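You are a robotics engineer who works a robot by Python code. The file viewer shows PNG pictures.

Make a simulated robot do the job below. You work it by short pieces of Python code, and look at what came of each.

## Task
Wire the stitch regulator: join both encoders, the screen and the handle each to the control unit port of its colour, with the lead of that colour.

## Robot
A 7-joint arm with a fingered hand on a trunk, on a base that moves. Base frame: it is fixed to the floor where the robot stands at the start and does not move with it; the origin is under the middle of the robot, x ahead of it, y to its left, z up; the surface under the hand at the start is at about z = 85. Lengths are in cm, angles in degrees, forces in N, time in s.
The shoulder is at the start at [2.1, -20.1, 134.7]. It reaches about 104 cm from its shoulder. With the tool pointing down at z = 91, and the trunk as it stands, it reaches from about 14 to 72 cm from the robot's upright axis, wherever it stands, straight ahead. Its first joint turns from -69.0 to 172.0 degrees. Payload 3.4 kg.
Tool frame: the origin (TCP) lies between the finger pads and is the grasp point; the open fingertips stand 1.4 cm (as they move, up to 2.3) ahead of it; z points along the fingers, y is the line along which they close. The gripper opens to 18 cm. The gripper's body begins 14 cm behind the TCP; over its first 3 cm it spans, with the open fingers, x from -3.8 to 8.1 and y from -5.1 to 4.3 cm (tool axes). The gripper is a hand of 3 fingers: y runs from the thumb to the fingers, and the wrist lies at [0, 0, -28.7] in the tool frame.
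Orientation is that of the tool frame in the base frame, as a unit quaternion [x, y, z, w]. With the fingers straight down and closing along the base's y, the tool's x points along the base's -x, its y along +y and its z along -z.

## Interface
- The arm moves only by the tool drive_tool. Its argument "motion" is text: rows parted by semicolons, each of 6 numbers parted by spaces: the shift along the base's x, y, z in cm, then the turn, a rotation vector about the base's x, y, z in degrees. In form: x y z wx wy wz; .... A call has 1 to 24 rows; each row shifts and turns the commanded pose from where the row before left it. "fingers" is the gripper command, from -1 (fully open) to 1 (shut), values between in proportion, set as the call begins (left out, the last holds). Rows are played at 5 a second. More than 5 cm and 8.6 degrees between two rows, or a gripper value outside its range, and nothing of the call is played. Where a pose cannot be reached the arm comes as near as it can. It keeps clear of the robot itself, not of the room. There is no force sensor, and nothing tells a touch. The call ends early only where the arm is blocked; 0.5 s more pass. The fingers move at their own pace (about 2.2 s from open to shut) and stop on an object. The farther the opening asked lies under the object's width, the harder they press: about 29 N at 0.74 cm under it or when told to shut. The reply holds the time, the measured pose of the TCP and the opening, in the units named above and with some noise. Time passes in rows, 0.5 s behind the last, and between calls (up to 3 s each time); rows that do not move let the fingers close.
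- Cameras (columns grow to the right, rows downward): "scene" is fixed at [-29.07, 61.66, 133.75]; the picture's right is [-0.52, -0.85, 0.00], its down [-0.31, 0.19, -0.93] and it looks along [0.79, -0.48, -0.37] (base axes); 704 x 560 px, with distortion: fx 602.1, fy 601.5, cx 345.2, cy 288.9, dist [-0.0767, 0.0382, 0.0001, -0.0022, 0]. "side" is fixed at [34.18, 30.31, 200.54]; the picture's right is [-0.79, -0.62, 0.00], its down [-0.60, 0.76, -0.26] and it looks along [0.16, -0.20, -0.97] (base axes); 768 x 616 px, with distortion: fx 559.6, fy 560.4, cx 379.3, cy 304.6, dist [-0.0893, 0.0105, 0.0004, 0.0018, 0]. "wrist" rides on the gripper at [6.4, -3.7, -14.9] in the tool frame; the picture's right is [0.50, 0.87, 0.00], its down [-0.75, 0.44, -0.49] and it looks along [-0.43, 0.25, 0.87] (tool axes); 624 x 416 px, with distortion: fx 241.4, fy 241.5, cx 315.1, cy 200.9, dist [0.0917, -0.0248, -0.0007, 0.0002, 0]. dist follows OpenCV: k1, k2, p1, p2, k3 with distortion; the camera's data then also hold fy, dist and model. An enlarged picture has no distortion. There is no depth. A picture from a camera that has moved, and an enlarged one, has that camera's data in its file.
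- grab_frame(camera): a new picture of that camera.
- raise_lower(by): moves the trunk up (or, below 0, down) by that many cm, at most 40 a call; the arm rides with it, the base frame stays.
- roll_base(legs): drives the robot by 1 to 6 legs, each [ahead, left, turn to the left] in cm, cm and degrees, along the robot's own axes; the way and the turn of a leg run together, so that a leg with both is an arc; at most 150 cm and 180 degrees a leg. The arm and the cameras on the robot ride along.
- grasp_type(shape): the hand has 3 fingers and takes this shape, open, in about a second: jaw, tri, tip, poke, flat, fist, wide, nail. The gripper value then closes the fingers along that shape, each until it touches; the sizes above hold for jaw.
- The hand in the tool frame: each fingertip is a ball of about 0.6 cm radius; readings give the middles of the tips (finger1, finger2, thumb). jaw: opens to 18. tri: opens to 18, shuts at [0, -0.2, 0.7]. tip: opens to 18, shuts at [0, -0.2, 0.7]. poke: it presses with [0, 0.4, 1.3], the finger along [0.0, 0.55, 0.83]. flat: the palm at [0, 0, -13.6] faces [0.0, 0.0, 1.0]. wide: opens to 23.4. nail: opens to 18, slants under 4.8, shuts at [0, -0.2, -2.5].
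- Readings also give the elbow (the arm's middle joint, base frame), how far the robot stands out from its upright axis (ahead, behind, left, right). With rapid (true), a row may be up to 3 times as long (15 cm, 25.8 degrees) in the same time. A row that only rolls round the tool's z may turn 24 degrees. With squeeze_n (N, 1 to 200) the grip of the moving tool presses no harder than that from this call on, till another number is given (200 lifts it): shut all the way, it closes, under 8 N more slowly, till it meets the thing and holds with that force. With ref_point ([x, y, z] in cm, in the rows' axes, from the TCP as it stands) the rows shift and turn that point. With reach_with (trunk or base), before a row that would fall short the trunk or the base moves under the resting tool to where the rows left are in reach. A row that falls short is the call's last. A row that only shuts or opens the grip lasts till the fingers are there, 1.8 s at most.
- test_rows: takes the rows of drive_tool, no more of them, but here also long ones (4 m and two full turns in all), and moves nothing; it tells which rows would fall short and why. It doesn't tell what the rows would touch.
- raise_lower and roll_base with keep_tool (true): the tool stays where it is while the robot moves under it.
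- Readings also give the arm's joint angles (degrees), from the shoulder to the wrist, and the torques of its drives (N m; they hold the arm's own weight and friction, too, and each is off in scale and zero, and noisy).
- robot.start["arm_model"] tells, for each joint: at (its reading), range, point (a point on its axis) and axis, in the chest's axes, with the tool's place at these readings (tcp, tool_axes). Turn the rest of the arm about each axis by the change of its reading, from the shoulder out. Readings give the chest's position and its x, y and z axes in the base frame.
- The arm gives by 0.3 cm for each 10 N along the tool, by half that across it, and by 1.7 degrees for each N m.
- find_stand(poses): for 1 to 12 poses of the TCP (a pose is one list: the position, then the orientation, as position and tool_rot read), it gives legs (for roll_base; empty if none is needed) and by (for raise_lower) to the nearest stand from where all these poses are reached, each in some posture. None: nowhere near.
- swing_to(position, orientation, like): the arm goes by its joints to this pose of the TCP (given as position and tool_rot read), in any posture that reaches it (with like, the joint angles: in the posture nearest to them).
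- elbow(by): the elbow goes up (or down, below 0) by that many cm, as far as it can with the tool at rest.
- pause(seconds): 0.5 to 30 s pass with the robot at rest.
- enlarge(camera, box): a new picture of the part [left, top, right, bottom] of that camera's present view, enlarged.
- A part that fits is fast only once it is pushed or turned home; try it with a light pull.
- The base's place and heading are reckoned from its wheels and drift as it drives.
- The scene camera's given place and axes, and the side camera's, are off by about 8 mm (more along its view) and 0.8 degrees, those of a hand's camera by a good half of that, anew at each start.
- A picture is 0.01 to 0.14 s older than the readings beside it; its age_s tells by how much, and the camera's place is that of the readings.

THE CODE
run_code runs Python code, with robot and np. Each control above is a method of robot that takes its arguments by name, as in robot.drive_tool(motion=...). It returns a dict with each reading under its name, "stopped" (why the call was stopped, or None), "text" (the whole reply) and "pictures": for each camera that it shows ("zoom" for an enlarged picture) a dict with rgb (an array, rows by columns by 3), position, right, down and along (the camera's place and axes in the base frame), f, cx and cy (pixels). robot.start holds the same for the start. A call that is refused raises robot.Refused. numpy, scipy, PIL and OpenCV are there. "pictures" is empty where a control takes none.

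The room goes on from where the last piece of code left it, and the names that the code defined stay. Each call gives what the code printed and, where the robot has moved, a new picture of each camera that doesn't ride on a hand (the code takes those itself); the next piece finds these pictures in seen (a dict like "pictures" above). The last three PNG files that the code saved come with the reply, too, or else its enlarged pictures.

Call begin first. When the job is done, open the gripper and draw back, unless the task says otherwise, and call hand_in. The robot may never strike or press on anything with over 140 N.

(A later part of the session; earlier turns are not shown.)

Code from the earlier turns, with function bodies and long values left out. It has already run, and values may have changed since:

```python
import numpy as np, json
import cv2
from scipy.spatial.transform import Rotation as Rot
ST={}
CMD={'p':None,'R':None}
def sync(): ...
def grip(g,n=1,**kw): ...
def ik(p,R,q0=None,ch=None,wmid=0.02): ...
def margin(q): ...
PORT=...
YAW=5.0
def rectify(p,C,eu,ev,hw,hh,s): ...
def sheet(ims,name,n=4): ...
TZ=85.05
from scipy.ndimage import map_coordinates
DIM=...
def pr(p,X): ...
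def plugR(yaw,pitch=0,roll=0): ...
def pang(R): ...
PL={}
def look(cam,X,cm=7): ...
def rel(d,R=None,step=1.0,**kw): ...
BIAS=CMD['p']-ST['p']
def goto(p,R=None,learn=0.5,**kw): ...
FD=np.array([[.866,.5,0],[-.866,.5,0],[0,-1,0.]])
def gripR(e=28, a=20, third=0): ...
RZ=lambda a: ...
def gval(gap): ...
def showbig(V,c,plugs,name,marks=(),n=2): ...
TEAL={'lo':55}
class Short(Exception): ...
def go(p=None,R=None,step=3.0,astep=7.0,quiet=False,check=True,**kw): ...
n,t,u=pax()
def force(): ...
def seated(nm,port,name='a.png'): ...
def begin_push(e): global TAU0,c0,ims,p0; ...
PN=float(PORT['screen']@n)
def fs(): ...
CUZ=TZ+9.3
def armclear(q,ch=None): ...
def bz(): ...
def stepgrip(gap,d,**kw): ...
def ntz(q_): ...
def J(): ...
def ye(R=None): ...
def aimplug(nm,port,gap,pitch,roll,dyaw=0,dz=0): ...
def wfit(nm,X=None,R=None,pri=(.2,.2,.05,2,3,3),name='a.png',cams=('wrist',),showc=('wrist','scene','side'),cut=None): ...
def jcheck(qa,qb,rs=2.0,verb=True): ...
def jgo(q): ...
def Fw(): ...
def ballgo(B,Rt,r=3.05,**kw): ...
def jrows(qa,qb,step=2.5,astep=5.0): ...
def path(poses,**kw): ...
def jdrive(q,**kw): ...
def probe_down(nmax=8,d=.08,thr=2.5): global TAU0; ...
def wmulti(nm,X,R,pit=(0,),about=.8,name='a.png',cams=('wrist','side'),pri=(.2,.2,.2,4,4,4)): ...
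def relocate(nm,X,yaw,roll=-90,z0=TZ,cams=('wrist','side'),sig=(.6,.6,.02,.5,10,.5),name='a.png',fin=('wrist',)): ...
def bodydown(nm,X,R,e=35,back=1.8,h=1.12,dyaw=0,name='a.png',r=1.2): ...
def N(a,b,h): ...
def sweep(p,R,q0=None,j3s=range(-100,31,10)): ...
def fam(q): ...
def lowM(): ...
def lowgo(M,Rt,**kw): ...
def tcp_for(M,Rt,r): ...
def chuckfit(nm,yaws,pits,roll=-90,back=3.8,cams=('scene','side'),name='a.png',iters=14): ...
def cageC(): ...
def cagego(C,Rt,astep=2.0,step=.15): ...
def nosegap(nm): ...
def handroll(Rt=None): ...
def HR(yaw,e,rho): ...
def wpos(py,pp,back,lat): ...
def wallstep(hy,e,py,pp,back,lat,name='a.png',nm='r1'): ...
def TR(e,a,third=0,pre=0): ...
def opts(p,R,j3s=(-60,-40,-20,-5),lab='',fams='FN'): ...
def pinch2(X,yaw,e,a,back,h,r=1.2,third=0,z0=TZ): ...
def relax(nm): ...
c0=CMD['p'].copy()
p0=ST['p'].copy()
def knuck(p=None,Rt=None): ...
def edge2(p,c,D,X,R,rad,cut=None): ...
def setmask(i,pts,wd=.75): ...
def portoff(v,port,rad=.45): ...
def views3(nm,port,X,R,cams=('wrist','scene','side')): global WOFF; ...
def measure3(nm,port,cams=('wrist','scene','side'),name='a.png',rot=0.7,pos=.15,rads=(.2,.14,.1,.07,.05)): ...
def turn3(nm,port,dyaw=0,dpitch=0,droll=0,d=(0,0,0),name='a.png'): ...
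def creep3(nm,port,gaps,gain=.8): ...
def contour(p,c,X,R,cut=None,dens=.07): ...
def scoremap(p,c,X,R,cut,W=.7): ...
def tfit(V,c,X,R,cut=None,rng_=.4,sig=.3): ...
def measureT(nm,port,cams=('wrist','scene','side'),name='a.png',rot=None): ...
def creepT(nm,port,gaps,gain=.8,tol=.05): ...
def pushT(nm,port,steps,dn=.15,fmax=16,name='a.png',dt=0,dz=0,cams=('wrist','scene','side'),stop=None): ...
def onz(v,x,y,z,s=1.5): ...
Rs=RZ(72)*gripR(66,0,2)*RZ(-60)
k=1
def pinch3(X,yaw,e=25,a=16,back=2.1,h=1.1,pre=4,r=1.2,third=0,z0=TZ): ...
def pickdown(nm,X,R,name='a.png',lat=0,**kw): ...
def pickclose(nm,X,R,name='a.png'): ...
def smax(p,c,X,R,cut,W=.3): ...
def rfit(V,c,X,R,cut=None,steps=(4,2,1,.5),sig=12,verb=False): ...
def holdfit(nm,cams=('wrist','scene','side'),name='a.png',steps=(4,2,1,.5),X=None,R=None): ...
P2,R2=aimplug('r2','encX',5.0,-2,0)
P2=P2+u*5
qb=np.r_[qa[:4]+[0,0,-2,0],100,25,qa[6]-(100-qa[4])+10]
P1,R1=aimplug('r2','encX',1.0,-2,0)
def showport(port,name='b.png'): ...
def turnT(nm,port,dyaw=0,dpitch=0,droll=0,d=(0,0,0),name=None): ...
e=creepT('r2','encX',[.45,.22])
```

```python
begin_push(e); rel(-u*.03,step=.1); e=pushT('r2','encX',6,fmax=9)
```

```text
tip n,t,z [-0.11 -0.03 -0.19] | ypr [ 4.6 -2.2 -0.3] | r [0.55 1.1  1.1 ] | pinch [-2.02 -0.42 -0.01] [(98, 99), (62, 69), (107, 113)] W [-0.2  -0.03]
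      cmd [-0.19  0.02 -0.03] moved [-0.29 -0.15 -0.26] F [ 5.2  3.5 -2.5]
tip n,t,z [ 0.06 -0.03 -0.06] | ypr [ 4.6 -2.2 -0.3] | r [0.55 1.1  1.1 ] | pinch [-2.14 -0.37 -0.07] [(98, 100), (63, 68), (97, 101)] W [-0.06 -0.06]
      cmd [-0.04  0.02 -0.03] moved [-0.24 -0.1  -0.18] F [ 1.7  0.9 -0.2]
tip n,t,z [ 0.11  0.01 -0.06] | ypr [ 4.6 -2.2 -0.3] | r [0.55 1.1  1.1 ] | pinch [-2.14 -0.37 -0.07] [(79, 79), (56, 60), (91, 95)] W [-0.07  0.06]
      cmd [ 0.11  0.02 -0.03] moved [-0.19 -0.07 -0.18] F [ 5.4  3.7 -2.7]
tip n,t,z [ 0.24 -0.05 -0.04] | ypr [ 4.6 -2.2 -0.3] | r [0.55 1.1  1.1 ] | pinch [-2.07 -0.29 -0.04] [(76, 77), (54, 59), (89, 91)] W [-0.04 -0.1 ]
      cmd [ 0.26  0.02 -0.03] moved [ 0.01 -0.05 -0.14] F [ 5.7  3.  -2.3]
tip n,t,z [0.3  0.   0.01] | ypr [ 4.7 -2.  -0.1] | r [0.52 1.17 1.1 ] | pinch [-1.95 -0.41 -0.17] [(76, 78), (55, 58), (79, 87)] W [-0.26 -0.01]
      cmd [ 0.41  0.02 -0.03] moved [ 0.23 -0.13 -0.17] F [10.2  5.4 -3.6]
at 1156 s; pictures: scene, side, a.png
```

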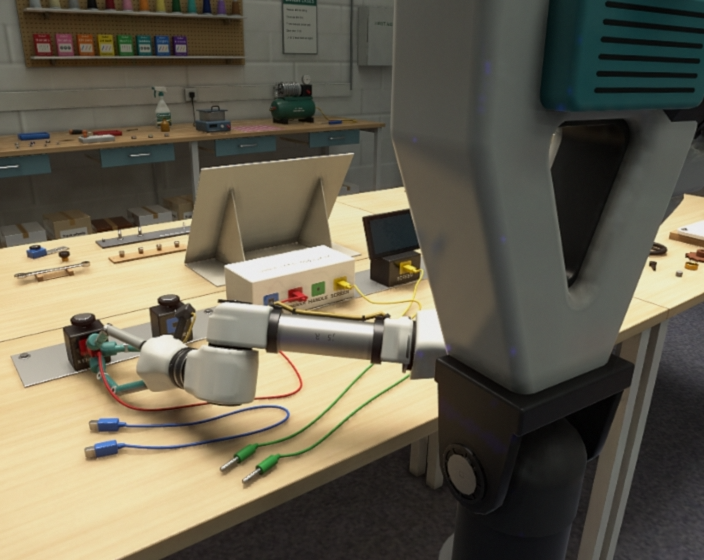

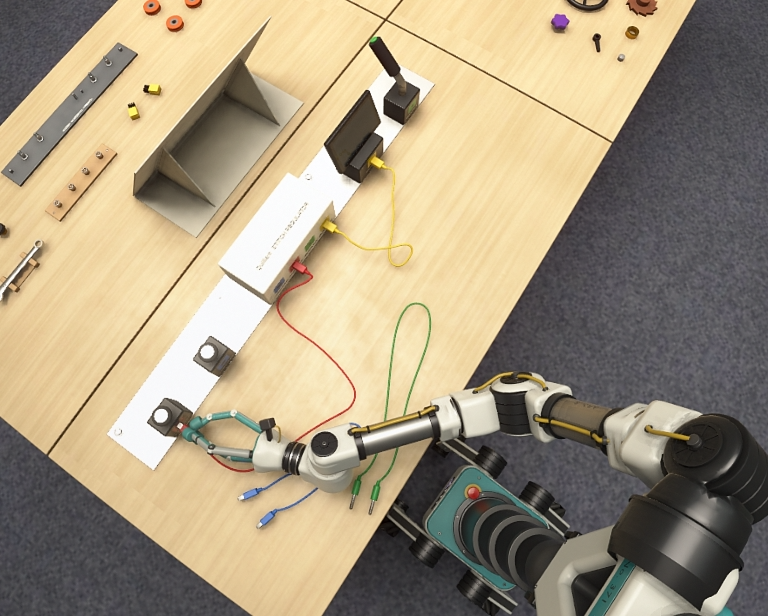

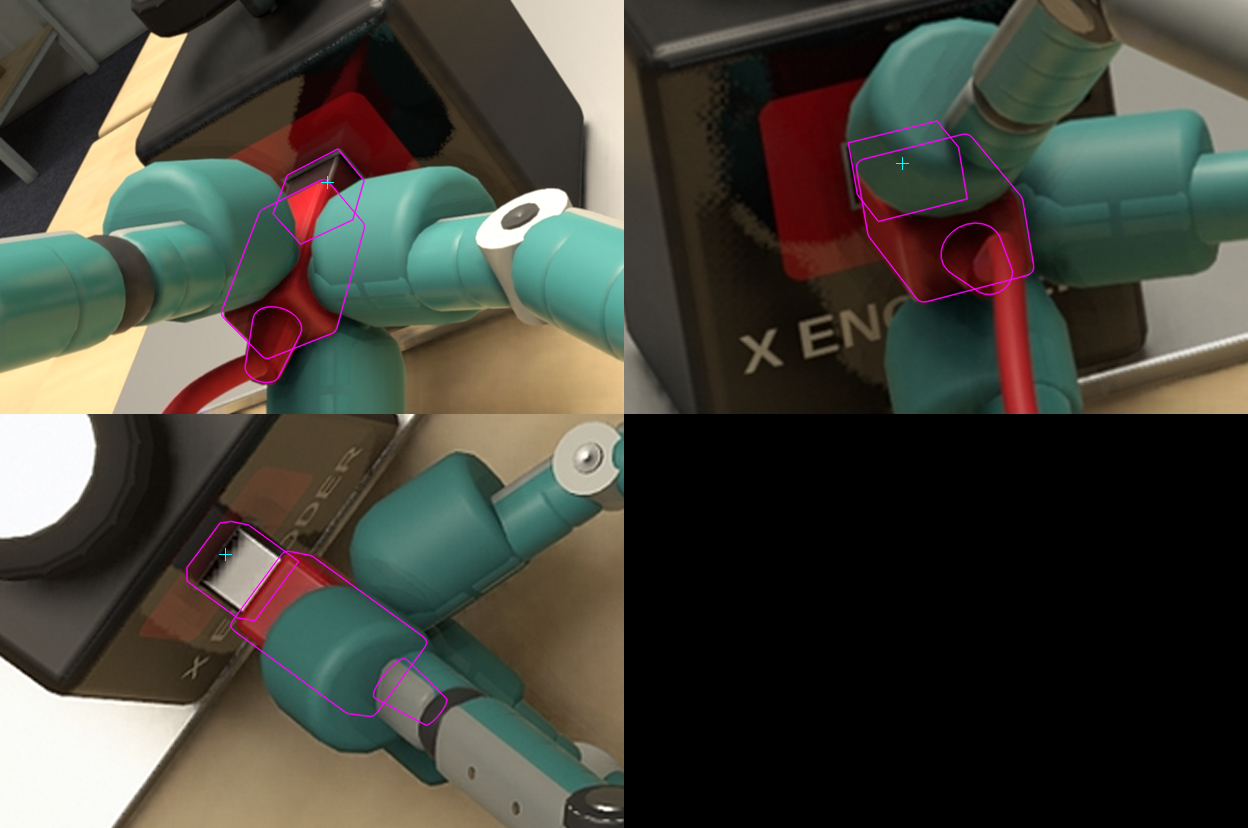

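```python
e=pushT('r2','encX',7,fmax=20,stop=1.26); print(fs())
```

```text
tip n,t,z [ 0.34 -0.01 -0.05] | ypr [ 4.7 -2.  -0.1] | r [0.52 1.17 1.1 ] | pinch [-1.98 -0.39 -0.1 ] [(73, 80), (52, 57), (89, 91)] W [-0.26 -0.01]
      cmd [ 0.56  0.02 -0.03] moved [ 0.24 -0.12 -0.16] F [ 9.   4.9 -3.6]
tip n,t,z [ 0.42 -0.    0.03] | ypr [ 4.7 -2.2 -0. ] | r [0.52 1.17 1.1 ] | pinch [-1.98 -0.41 -0.12] [(70, 76), (47, 56), (87, 89)] W [-0.26 -0.01]
      cmd [ 0.71  0.02 -0.03] moved [ 0.32 -0.13 -0.1 ] F [ 8.2  2.4 -1.8]
tip n,t,z [0.38 0.1  0.14] | ypr [ 4.7 -2.2 -0. ] | r [0.52 1.17 1.1 ] | pinch [-1.95 -0.41 -0.27] [(77, 77), (54, 56), (76, 88)] W [-0.26 -0.01]
      cmd [ 0.86  0.02 -0.03] moved [ 0.31 -0.03 -0.14] F [10.4  4.  -2. ]
tip n,t,z [0.64 0.03 0.01] | ypr [ 4.7 -2.2 -0. ] | r [0.52 1.17 1.1 ] | pinch [-1.83 -0.49 -0.07] [(75, 76), (52, 56), (77, 80)] W [-0.05 -0.08]
      cmd [ 1.01  0.02 -0.03] moved [ 0.69 -0.18 -0.07] F [10.7  4.9 -3.4]
tip n,t,z [ 0.99  0.03 -0.1 ] | ypr [ 4.7 -2.2 -0. ] | r [0.47 1.17 1.02] | pinch [-2.14 -0.24 -0.08] [(81, 82), (53, 54), (69, 80)] W [-0.05 -0.08]
      cmd [ 1.16  0.02 -0.03] moved [ 0.79  0.08 -0.2 ] F [13.7  5.2 -3.2]
tip n,t,z [ 0.98  0.06 -0.09] | ypr [ 4.7 -2.2 -0. ] | r [0.47 1.17 1.02] | pinch [-2.09 -0.24 -0.11] [(78, 79), (53, 54), (66, 76)] W [-0.05 -0.08]
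      cmd [ 1.31  0.02 -0.03] moved [ 0.83  0.1  -0.22] F [13.1  4.7 -2.1]
tip n,t,z [0.79 0.1  0.06] | ypr [ 4.8 -2.1 -0.1] | r [0.47 1.17 1.02] | pinch [-1.86 -0.44 -0.22] [(72, 77), (50, 53), (68, 76)] W [-0.05 -0.08]
      cmd [ 1.46  0.02 -0.03] moved [ 0.87 -0.06 -0.19] F [16.   5.7 -2.9]
r [0.47 1.12 1.02] s [-0.03 -0.34 -0.05] z [0.38 0.58 0.54] gap 1.29
at 1161 s; pictures: scene, side, a.png
```

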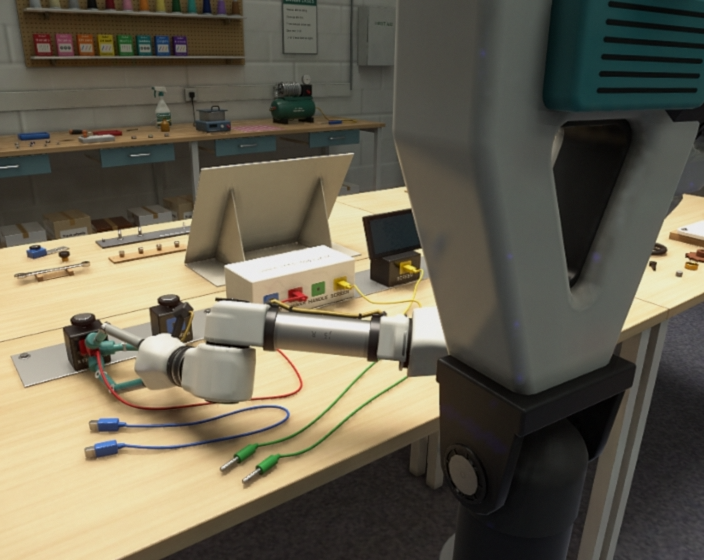

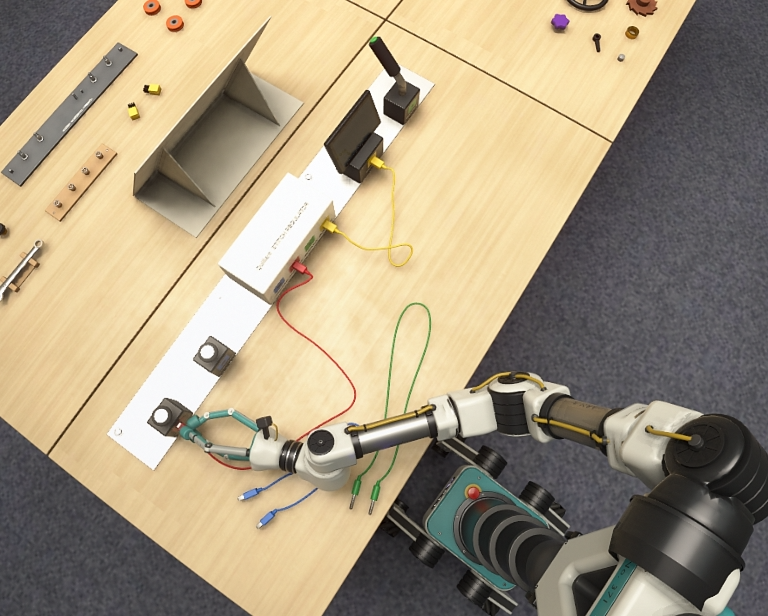

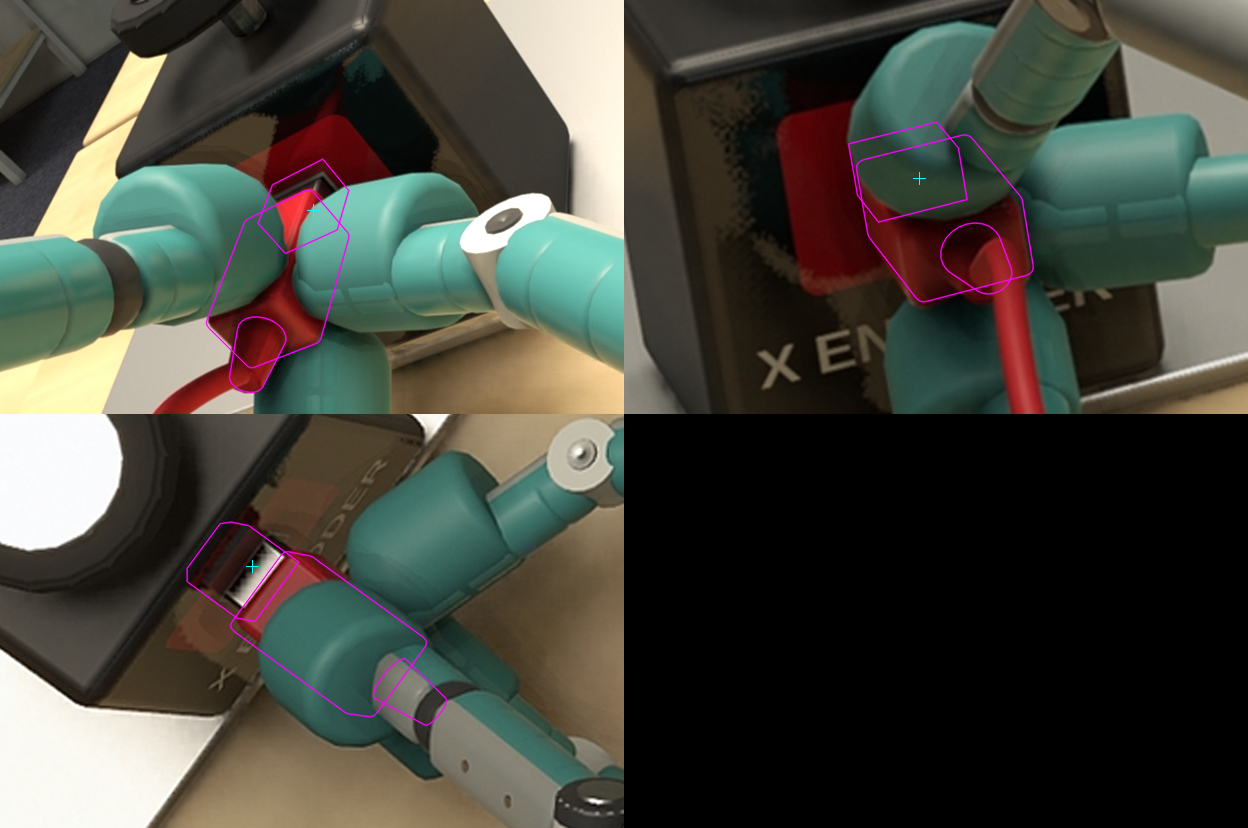

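```python
def depthS(nm,port,d0,name=None):
    c=nm[0]; TEAL['lo']=74 if c=='g' else 55; S=DIM[c]['S']; R=plugR(YAW,-.7,0); X=PORT[port]+n*(d0-S)
    v=look('side',X-n*.8,6); Sm,k=scoremap(v,c,X,R,PN); best=None; A=X-n*.5
    for dd in np.arange(-.5,.501,.02):
        if d0+dd>S+.06: continue
        for dt_ in np.arange(-.1,.101,.025):
            d=pr(v,A+n*dd+t*dt_)-pr(v,A); s=map_coordinates(Sm,[[(d[1]+k)*2],[(d[0]+k)*2]],order=1,mode='nearest')[0]
            if best is None or s>best[0]: best=(s,dd,dt_)
    X=X+n*best[1]+t*best[2]; PL[nm]=(X,R); ST['V']=[v]
    if name: showbig([v,look('wrist',X,7)],c,[(X,R)],name,marks=[PORT[port]])
    return round(d0+best[1],2),round(best[2],2)
def pushS(nm,port,d,steps,dn=.15,fmax=22,dt=0,dz=0,stop=None):
    stop=stop or DIM[nm[0]]['S']-.07
    for i in range(steps):
        rel(n*dn+t*dt+u*dz,step=.075); d,dt_=depthS(nm,port,min(d+.1,DIM[nm[0]]['S'])); F=force(); dc=CMD['p']-c0; dp=ST['p']-p0
        print('depth',d,dt_,'cmd',np.round([dc@n,dc@t,dc[2]],2),'moved',np.round([dp@n,dp@t,dp[2]],2),'F',F,fs())
        if F[0]>fmax or d>stop: break
    depthS(nm,port,d,name='a.png'); return d
d,_=depthS('r2','encX',.85); print(d)
d=pushS('r2','encX',d,6,dt=-.02,fmax=24)
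```

```text
0.83
depth 0.83 0.05 cmd [ 1.61  0.   -0.03] moved [ 0.88 -0.06 -0.17] F [16.9  5.2 -2.5] r [0.47 1.12 1.02] s [-0.03 -0.34 -0.05] z [0.38 0.58 0.54] gap 1.29
at [65.747 50.185 89.682] err [-0.687  0.163 -0.14 ] [-0.013 -0.099  0.18 ] gap 1.29
depth 0.89 0.07 cmd [ 1.76 -0.02 -0.03] moved [ 0.95  0.07 -0.25] F [18.9  7.2 -3.6] r [0.47 1.12 1.02] s [-0.03 -0.34 -0.05] z [0.38 0.58 0.54] gap 1.29
at [65.777 50.165 89.682] err [-0.808  0.15  -0.14 ] [-0.056 -0.104  0.48 ] gap 1.26
depth 0.91 0.05 cmd [ 1.91 -0.04 -0.03] moved [ 0.98  0.05 -0.25] F [16.9  4.1 -2.3] r [0.47 1.12 1.02] s [-0.03 -0.34 -0.05] z [0.38 0.58 0.54] gap 1.26
at [66.137 50.045 89.702] err [-0.599  0.037 -0.12 ] [ 0.017 -0.184  0.313] gap 1.26
depth 1.23 0.02 cmd [ 2.06 -0.06 -0.03] moved [ 1.32 -0.1  -0.23] F [17.3  6.  -3.3] r [0.49 1.01 1.02] s [ 0.04 -0.37 -0.05] z [0.49 0.59 0.54] gap 1.26
at [66.297 50.005 89.582] err [-0.59   0.004 -0.24 ] [ 0.017 -0.184  0.313] gap 1.3
depth 1.36 0.02 cmd [ 2.21 -0.08 -0.03] moved [ 1.48 -0.16 -0.35] F [17.1  5.3 -1.7] r [0.49 1.01 1.02] s [ 0.04 -0.37 -0.05] z [0.49 0.59 0.54] gap 1.30
at 1164 s; pictures: scene, side, a.png
```

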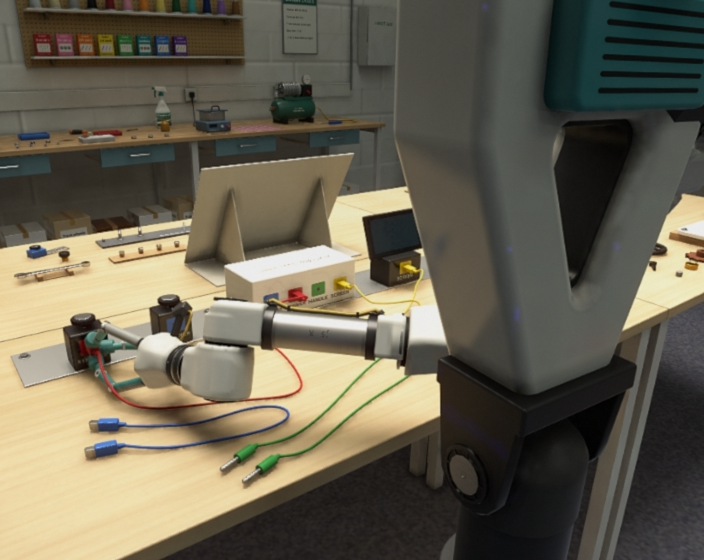

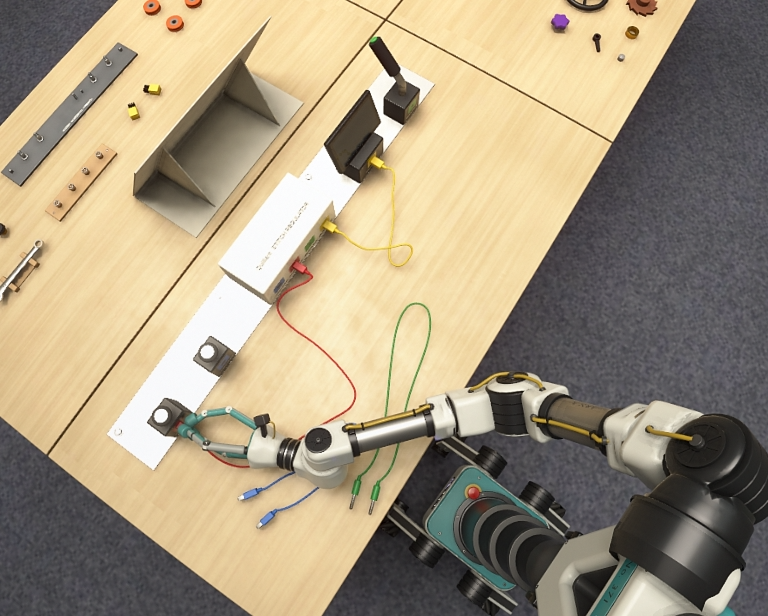

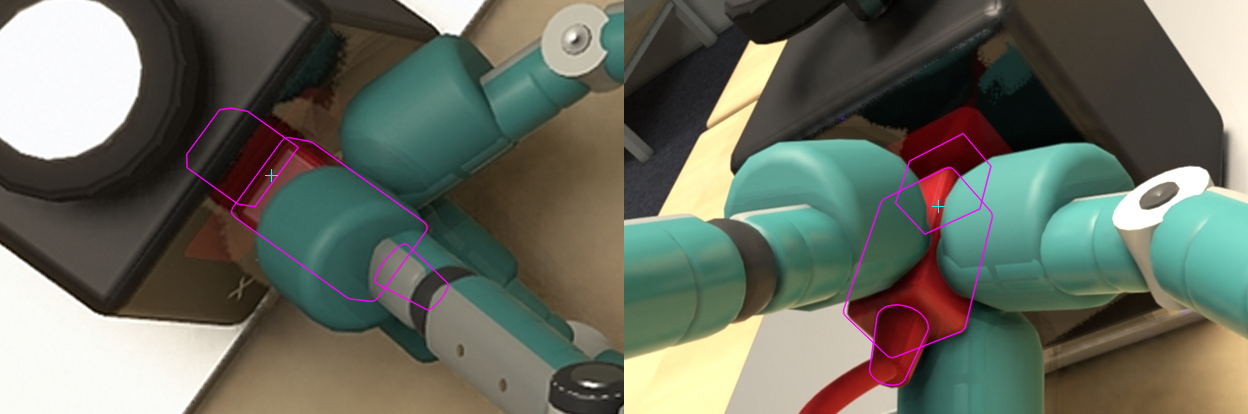

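```python
def finish(nm,port,d,extra=1):
    for i in range(extra):
        rel(n*.14,step=.07); d,_=depthS(nm,port,d); print('depth',d,force(),'lag %.2f'%((CMD['p']-c0)@n-(ST['p']-p0)@n))
    lag=(CMD['p']-c0)@n-(ST['p']-p0)@n
    rel(-n*(lag-.08),step=.1); d,_=depthS(nm,port,d); print('unloaded',d,force(),fs())
    rel(-n*.35,step=.1); d,_=depthS(nm,port,d,name='b.png'); print('pulled',d,force(),'lag %.2f'%((CMD['p']-c0)@n-(ST['p']-p0)@n)); rel(n*.15,step=.1); return d
d=finish('r2','encX',1.32)
if d>1.22:
    stepgrip(2.2,u*.12-n*.2,squeeze_n=10); zt=ST['R'].apply([0,0,1])
    rel(-zt*2.5,step=.3); rel(-zt*3+u*1.0,step=.6); print(knuck(),ntz(ST['p']))
    seated('r2','encX')
```

```text
at [66.307 50.005 89.592] err [-0.72  -0.008 -0.23 ] [-0.056 -0.104  0.48 ] gap 1.27
depth 1.36 [21.5  7.5 -3.8] lag 0.86
unloaded 1.36 [4.3 1.7 0.1] r [0.49 1.01 1.02] s [ 0.04 -0.37 -0.05] z [0.49 0.59 0.54] gap 1.26
pulled 1.36 [-0.3  2.8 -1.3] lag 0.08
r [1.06 1.71 1.55] s [-0.02 -0.32  0.06] z [0.71 0.68 0.75] gap 2.11 [ 2.6  1.5 -0.5]
    balls n,t,z [[-1.75, 43.32, -4.77], [-2.61, 44.97, -6.18], [-2.0, 44.93, -3.22]]
[ 6.13  1.88 12.82] [-7.89 42.22 -2.76]
at 1174 s; pictures: scene, side, b.png, a.png
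```

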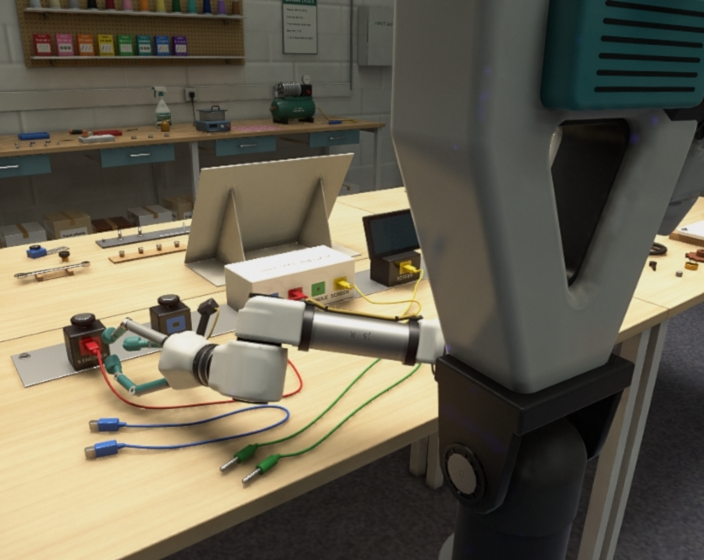

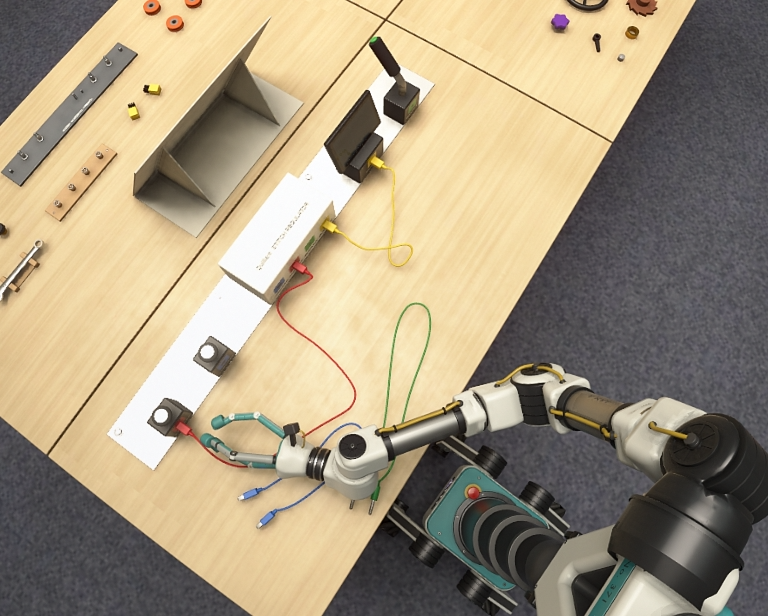

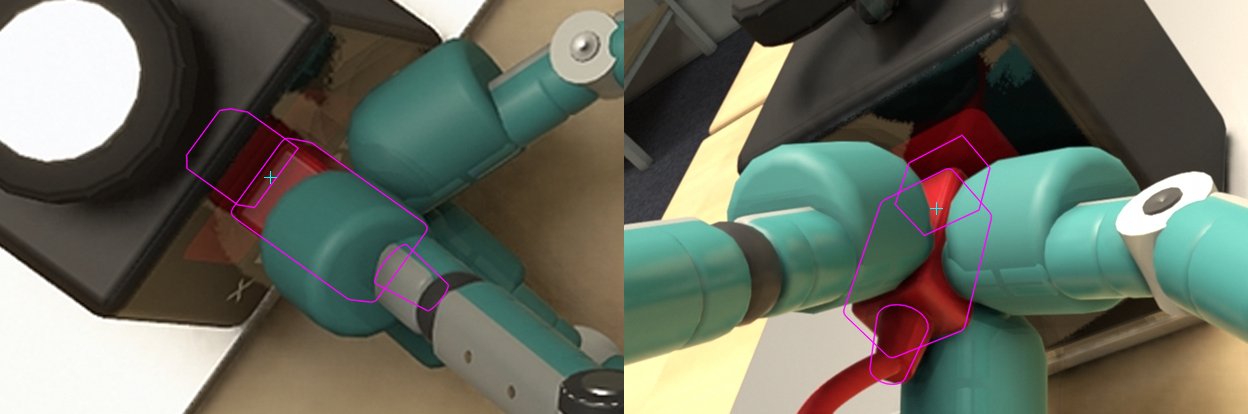

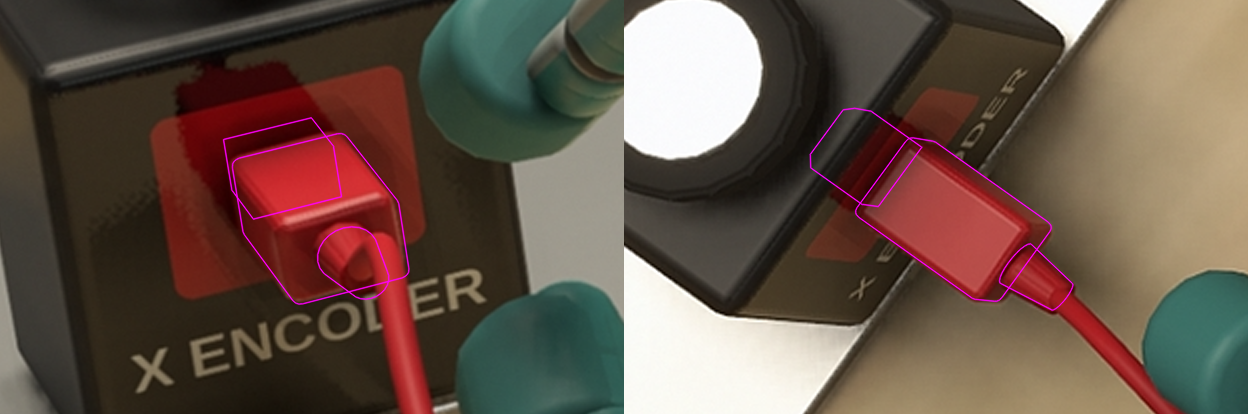

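```python
def hover(nm,q0,up=8,fitcams=('scene','side'),**kw):
    X,R=PL[nm]; yw=pang(R)[0]; P,Rt=pinch3(X,yw,**kw); q,err=ik(P+u*up,Rt,q0); print(q.round(),round(err,2)); d=jcheck(J(),q)
    if not(d[2]>3 and d[3]>5 and d[0]<19): raise Short('path')
    jgo(q); goto(P+u*2.4,Rt,step=1); goto(P+u*1.8,Rt,step=.4); print(J().round(),'c %.1f'%armclear(J()))
    return wfit(nm,X,R,pri=(.2,.2,.05,1,3,1) if nm[0]!='g' else (.2,.2,.05,1,1,3))
sync(); BIAS[:]=0; goto(ST['p']+u*9-n*3,step=2)
for m in ('b1','b2'):
    X,R=PL[m]; X,R=relocate(m,X,pang(R)[0],cams=('side','scene'),sig=(.4,.4,.02,.5,6,.5),name=None,fin=('side','scene')); print(m,X.round(2))
X,R=PL['b1']; opts(*pinch3(X,pang(R)[0],back=2.0),j3s=(-75,-60,-45,-30))
V=[look(k_,np.array([66,16,87.]),14) for k_ in ('side','scene')]; ST['V']=V; sheet([v['rgb'] for v in V],'b.png',2)
```

```text
front [-18.45  49.09   0.83] ypr [ 62.4  -0.1 -90.6] n [111, 156] | balls [[-2.1, -14.35, -11.94], [-0.61, -13.23, -9.59], [-0.3, -16.32, -10.31]] h [15.32 14.17 17.26]
b1 [49.58 53.61 85.88]
front [-24.26  51.22   0.8 ] ypr [ 79.9  -0.7 -92.5] n [114, 167] | balls [[-6.24, -13.72, -17.37], [-4.1, -12.67, -15.55], [-4.05, -15.73, -16.42]] h [15.32 14.17 17.26]
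b2 [43.61 55.23 85.85]
-- 
   [ 37  20 -75 101 178  37 -68] m-14 c8.3 [ 23.  -2. 105.]
   [ 21  16 -75  96 -23 -33 118] m39 c4.1 [ 14.   1. 100.]
   [  24   18  -60   99 -174   33  -90] m-10 c8.5 [ 17.  -1. 101.]
   [  9   9 -60  98 -13 -32  91] m32 c6.5 [ 7.  5. 97.]
   [  12   11  -45   97 -163   32 -117] m1 c9.5 [10.  3. 98.]
   [ -2  -3 -45 100   0 -35  61] m20 c9.4 [ 1. 12. 96.]
   [-11 -19 -30 102   9 -42  30] m4 c8.3 [-4. 22. 99.]
   [   0    0  -30   95 -153   34 -146] m11 c6.2 [ 3. 10. 96.]
at 1175 s; pictures: scene, side, b.png
```

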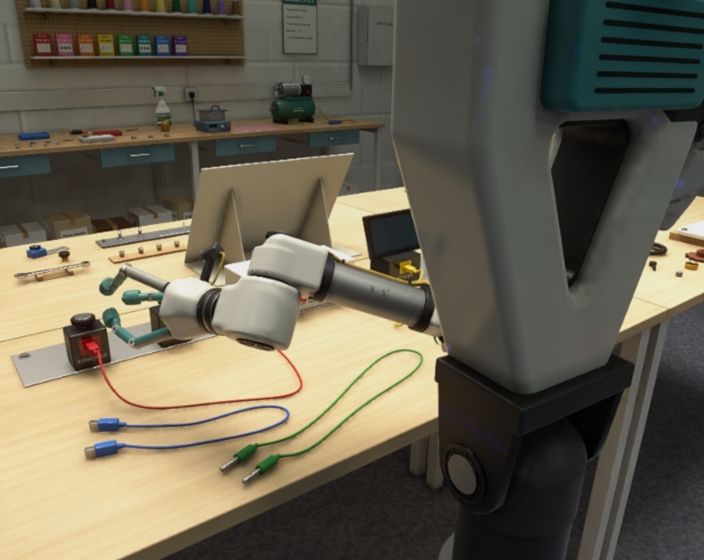

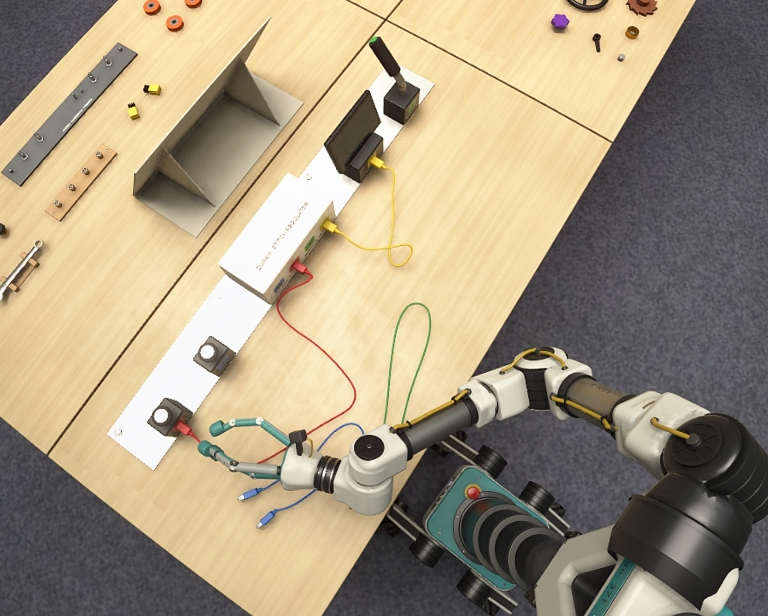

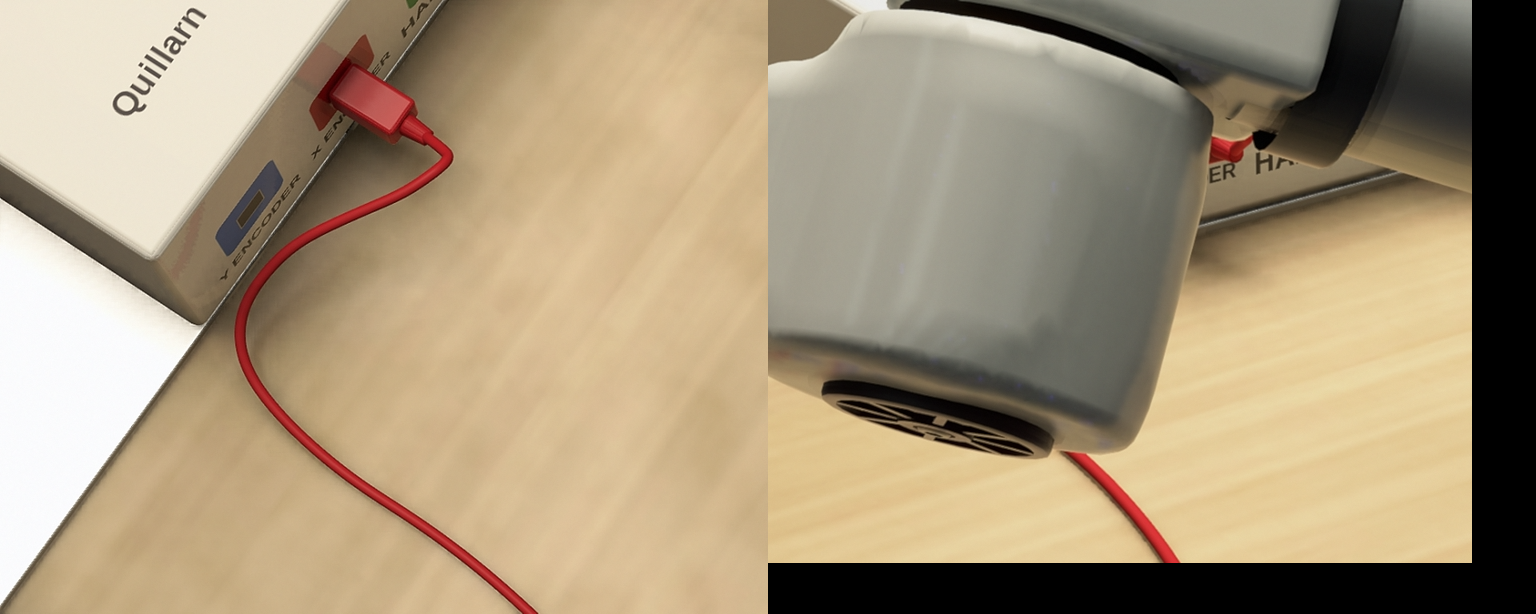

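```python
vs=ST['V'][0]
for x,y in [(300,410),(380,495),(455,548),(535,610)]: print(onz(vs,x,y,.25,s=1).round(1),ntz(onz(vs,x,y,.25,s=1)))
Rs2=RZ(0)*gripR(66,0,2)*RZ(-60); Bq=N(-11,20.5,.9); Ps=Bq-Rs2.apply(FD[1]*3.05+[0,0,.72])
opts(Ps+u*10,Rs2,j3s=(-90,-70,-50)); print(J().round())
```

```text
[66.4 20.6 85.3] [-4.57 14.7  -9.05]
[62.1 21.2 85.3] [-8.78 15.68 -9.05]
[58.8 21.  85.3] [-12.12  15.79  -9.05]
[55.1 21.  85.3] [-15.76  16.07  -9.05]
-- 
   [  82   27  -90   87 -119   74    4] m41 c33.5 [ 35.  -6. 130.]
   [  74   28  -90  106   50  -82 -160] m12 c31.6 [ 34.  -7. 125.]
   [  68   26  -70   88 -130   85   -4] m30 c33.5 [ 34.  -6. 122.]
   [  58   24  -70  104   39  -93 -171] m1 c31.8 [ 31.  -4. 116.]
   [  55   21  -50   90 -144   95  -14] m20 c33.6 [ 31.  -3. 115.]
   [  43   13  -50  101   23 -103  173] m-1 c32.3 [ 27.   2. 108.]
[ 26.  12. -58. 108. 153.  50.  31.]
at 1175 s; pictures: none, as the robot has not moved
```

```python
import inspect
from PIL import Image
a=robot.grab_frame(camera='side')['pictures']['side']; b=robot.grab_frame(camera='scene')['pictures']['scene']
Image.fromarray(a['rgb']).resize((1152,924)).save('a.png'); Image.fromarray(b['rgb']).resize((1056,840)).save('b.png')
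v=look('side',N(-15,20,1),50); print(v['rgb'].shape); Image.fromarray(v['rgb']).save('c.png')
```

```text
(614, 768, 3)
at 1175 s; pictures: a.png, b.png, c.png
```

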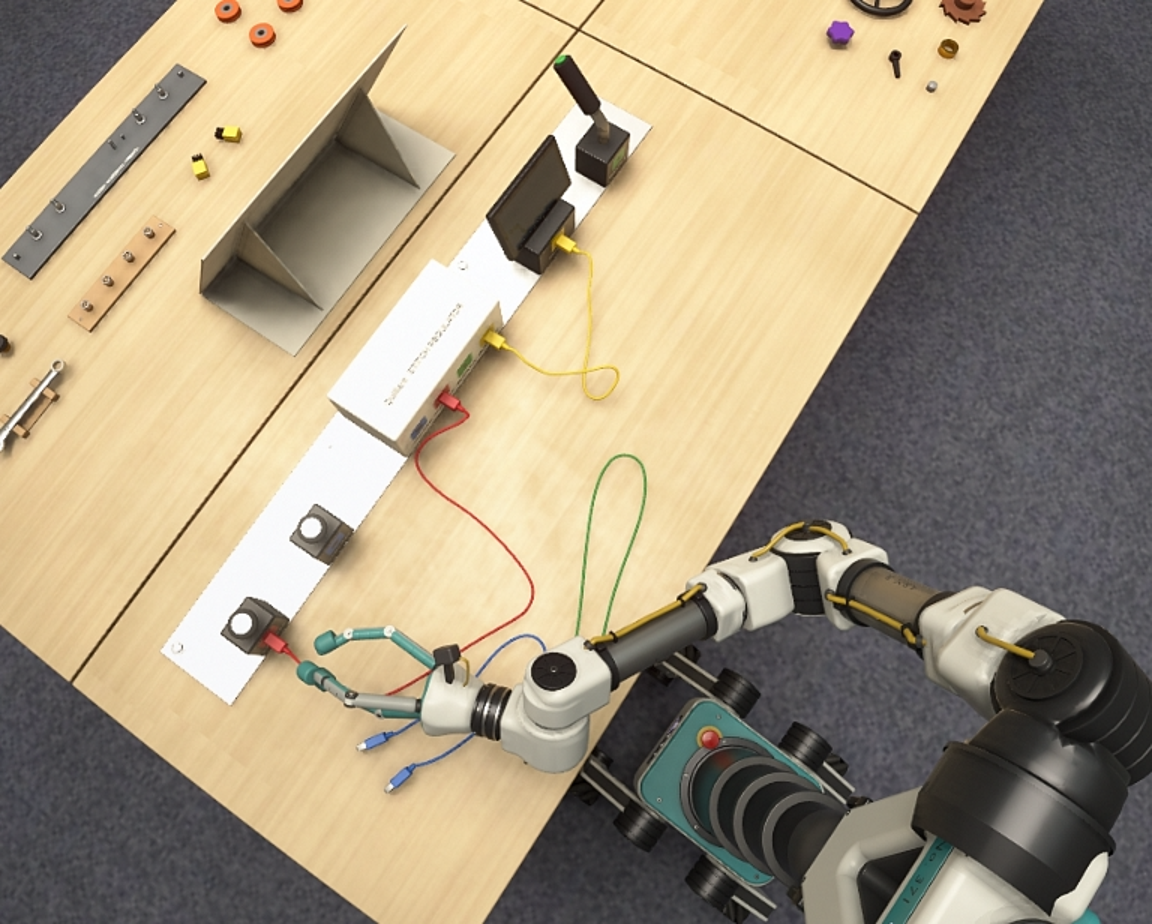

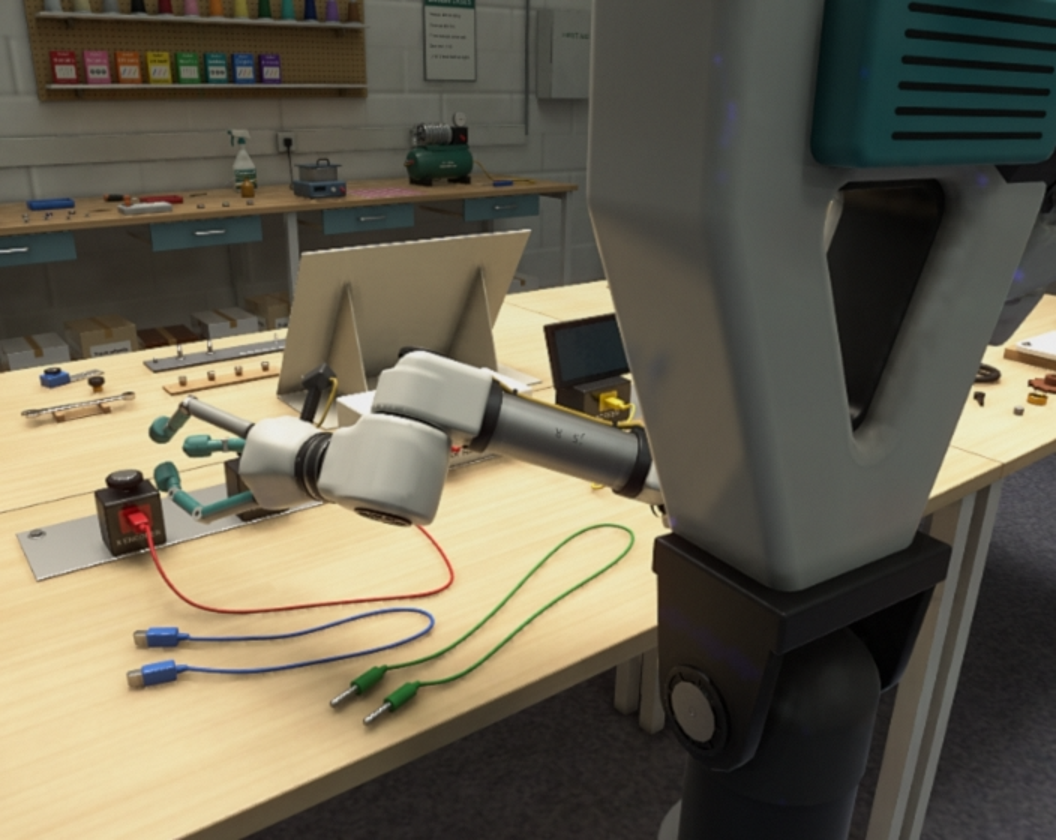

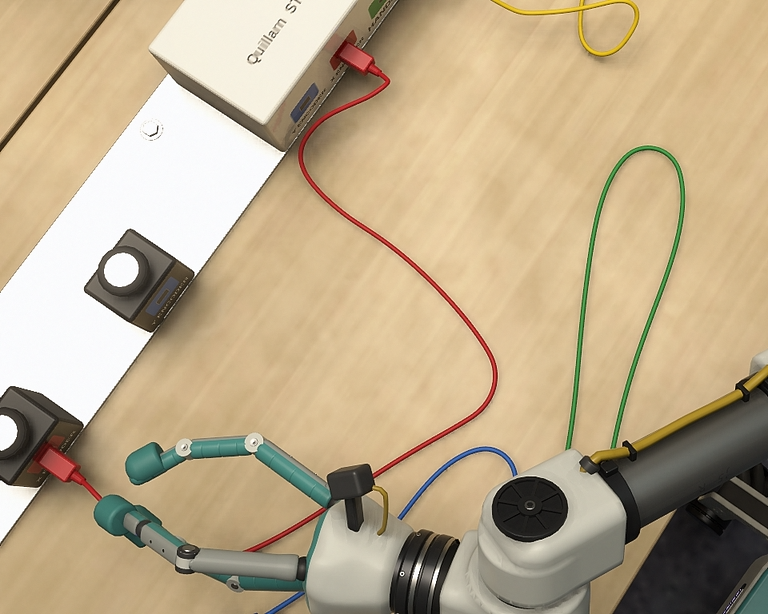

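```python
print(J(),ST['p'],ye())
Rs2=RZ(0)*gripR(66,0,2)*RZ(-60)
for Rr,lab in ((Rs2,'Rs2'),(Rs,'Rs')):
    B=N(-11,18.5,8); P=B-Rr.apply(FD[k]*2.92+[0,0,.72])
    print(lab,[ntz(P+Rr.apply(f*2.92+[0,0,.72]))+[0,0,CUZ-TZ] for f in FD])
    for q0 in ([68,26,-70,88,-130,85,-4],[74,28,-90,106,50,-82,-160],[59,16,-75,109,57,-81,133]):
        q,e=ik(P,Rr,q0); print(q.round(),round(e,2),margin(q)); jcheck(J(),q)
```

```text
[ 26.4  12.5 -57.8 108.3 152.7  49.6  30.8] [ 57.787  47.605 100.742] [24.3  9.3]
Rs2 [array([-7.23, 15.63,  9.78]), array([-11. ,  18.5,   8. ]), array([-6.79, 20.67,  9.78])]
[  85.   28.  -98.   86. -116.   67.    5.] 0.0 47.576756129837065
to [62. 24. 95.] [ 0. 66.] dev 41.6 sink 1.2 hand clear 7.0 arm clear 14.5 nmax 68.0
[  87.   29. -111.  106.   55.  -66. -151.] 0.0 21.014960220934654
to [62. 24. 95.] [-0. 66.] dev 21.9 sink 3.5 hand clear 4.3 arm clear 14.6 nmax 63.9
[  30.   -5.  -28.   96.   -2. -103.  148.] 0.0 11.944553863789551
to [62. 24. 95.] [ 0. 66.] dev 22.0 sink 0.0 hand clear 7.8 arm clear 14.6 nmax 66.9
Rs [array([-7.11, 21.2 ,  9.78]), array([-11. ,  18.5,   8. ]), array([-11.76,  23.17,   9.78])]
[ 73.  34. -83.  75. -89.  62. -96.] 0.0 52.516174631742324
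to [60. 26. 95.] [72. 66.] dev 35.7 sink 0.0 hand clear 7.8 arm clear 13.5 nmax 70.1
[ 102.   29. -147.  102.   20.   -5. -172.] 10.8 2.842170943040401e-14
to [59. 29. 92.] [58.7 53.7] dev 18.7 sink 0.3 hand clear 4.0 arm clear 13.5 nmax 61.9
[ 66.  35. -77.  97.  76. -68. 107.] 0.0 46.57191728546367
to [60. 26. 95.] [72. 66.] dev 14.2 sink 0.0 hand clear 7.8 arm clear 14.6 nmax 63.1
at 1175 s; pictures: none, as the robot has not moved
```

```python
grip(gval(4.9),4,squeeze_n=10)
B=N(-9,19,8); P=B-Rs.apply(FD[k]*2.92+[0,0,.72]); q,e=ik(P,Rs,[66,35,-77,97,76,-68,107]); print(q.round()); d=jcheck(J(),q)
jgo(q); ballgo(N(-9,19,3),Rs,r=2.92,step=1.5); print(bz(),J().round())
def two(C,cm=35):
    a=look('side',C,cm); b=look('scene',C,cm); sheet([a['rgb'],cv2.resize(b['rgb'],(a['rgb'].shape[1],a['rgb'].shape[0]))],'a.png',2)
two(N(-9,14,1))
```

```text
gap 4.77 tips [[2.54, 1.54, 0.72], [-2.73, 1.46, 0.73], [0.05, -3.09, 0.83]] pos [np.float64(57.767301882925665), np.float64(47.634973731497915), np.float64(100.76218419034484)]
[ 67.  32. -77.  93.  77. -68. 105.]
to [62. 27. 95.] [72. 66.] dev 13.7 sink 0.0 hand clear 7.7 arm clear 14.7 nmax 64.4
swing [np.float64(62.337301882925665), np.float64(26.65497373149791), np.float64(94.95218419034485)] [66.0, 31.4, -74.7, 93.3, 75.2, -69.9, 105.6] None
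balls n,t,z [[-4.84, 21.66, -4.5], [-9.08, 18.91, -6.31], [-9.74, 23.94, -4.5]] [ 62.  30. -76.  90.  72. -66. 104.]
at 1182 s; pictures: scene, side, a.png
```

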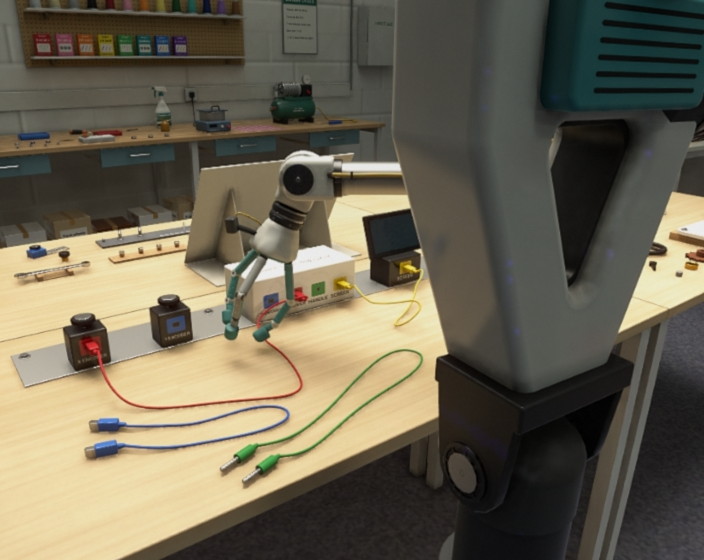

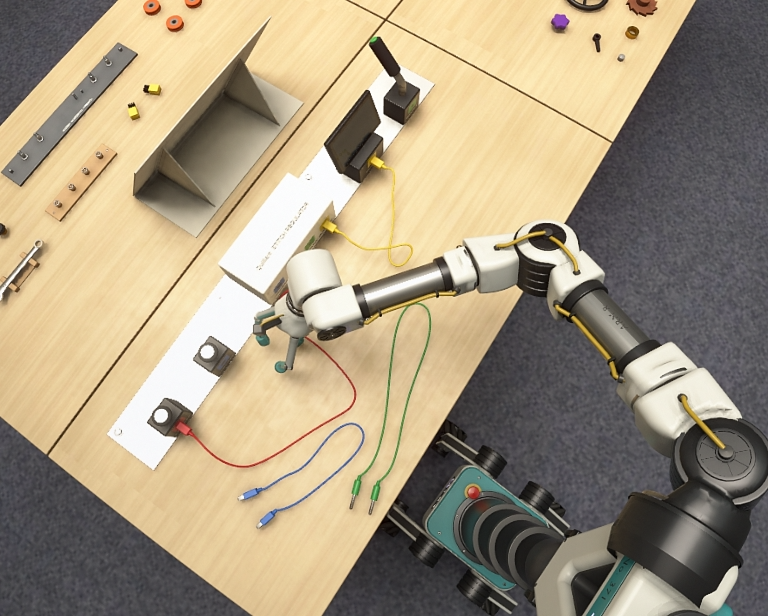

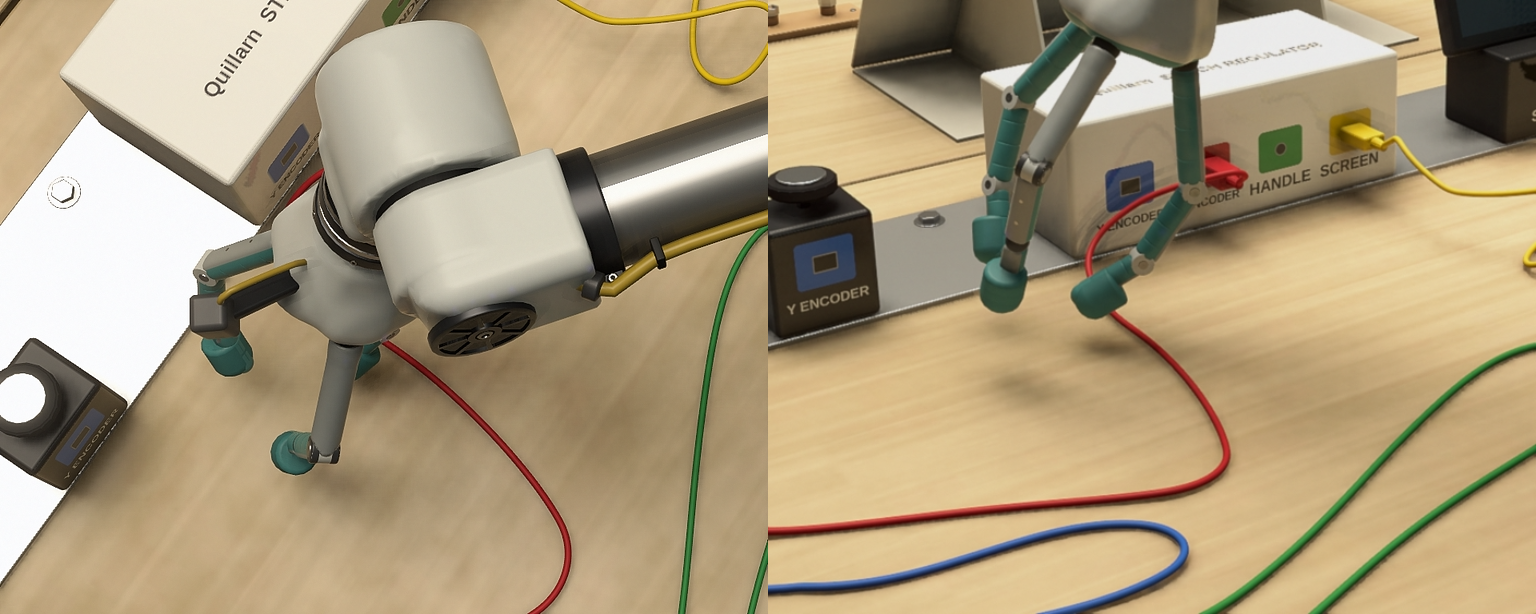

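```python
ballgo(N(-9,19,1.4),Rs,r=2.92,step=.6); TAU0=np.array(ST['r']['joint torques']); ballgo(N(-9,19,.85),Rs,r=2.92,step=.25); print(bz(),force())
ballgo(N(-10,15,.85),Rs,r=2.92,step=.7); print(bz(),force())
ballgo(N(-12.5,10.5,.85),Rs,r=2.92,step=.7); print(bz(),force())
two(N(-9,12,1))
```

```text
balls n,t,z [[-4.91, 21.74, -6.71], [-9.14, 18.99, -8.52], [-9.81, 24.02, -6.71]] [-2.  -0.2  0.5]
balls n,t,z [[-5.88, 17.59, -6.76], [-9.99, 14.93, -8.48], [-10.78, 19.87, -6.76]] [-2.8 -2.1  1.2]
balls n,t,z [[-8.36, 13.02, -6.86], [-12.47, 10.37, -8.57], [-13.26, 15.31, -6.87]] [-6.4 -4.4  1.1]
at 1187 s; pictures: scene, side, a.png
```

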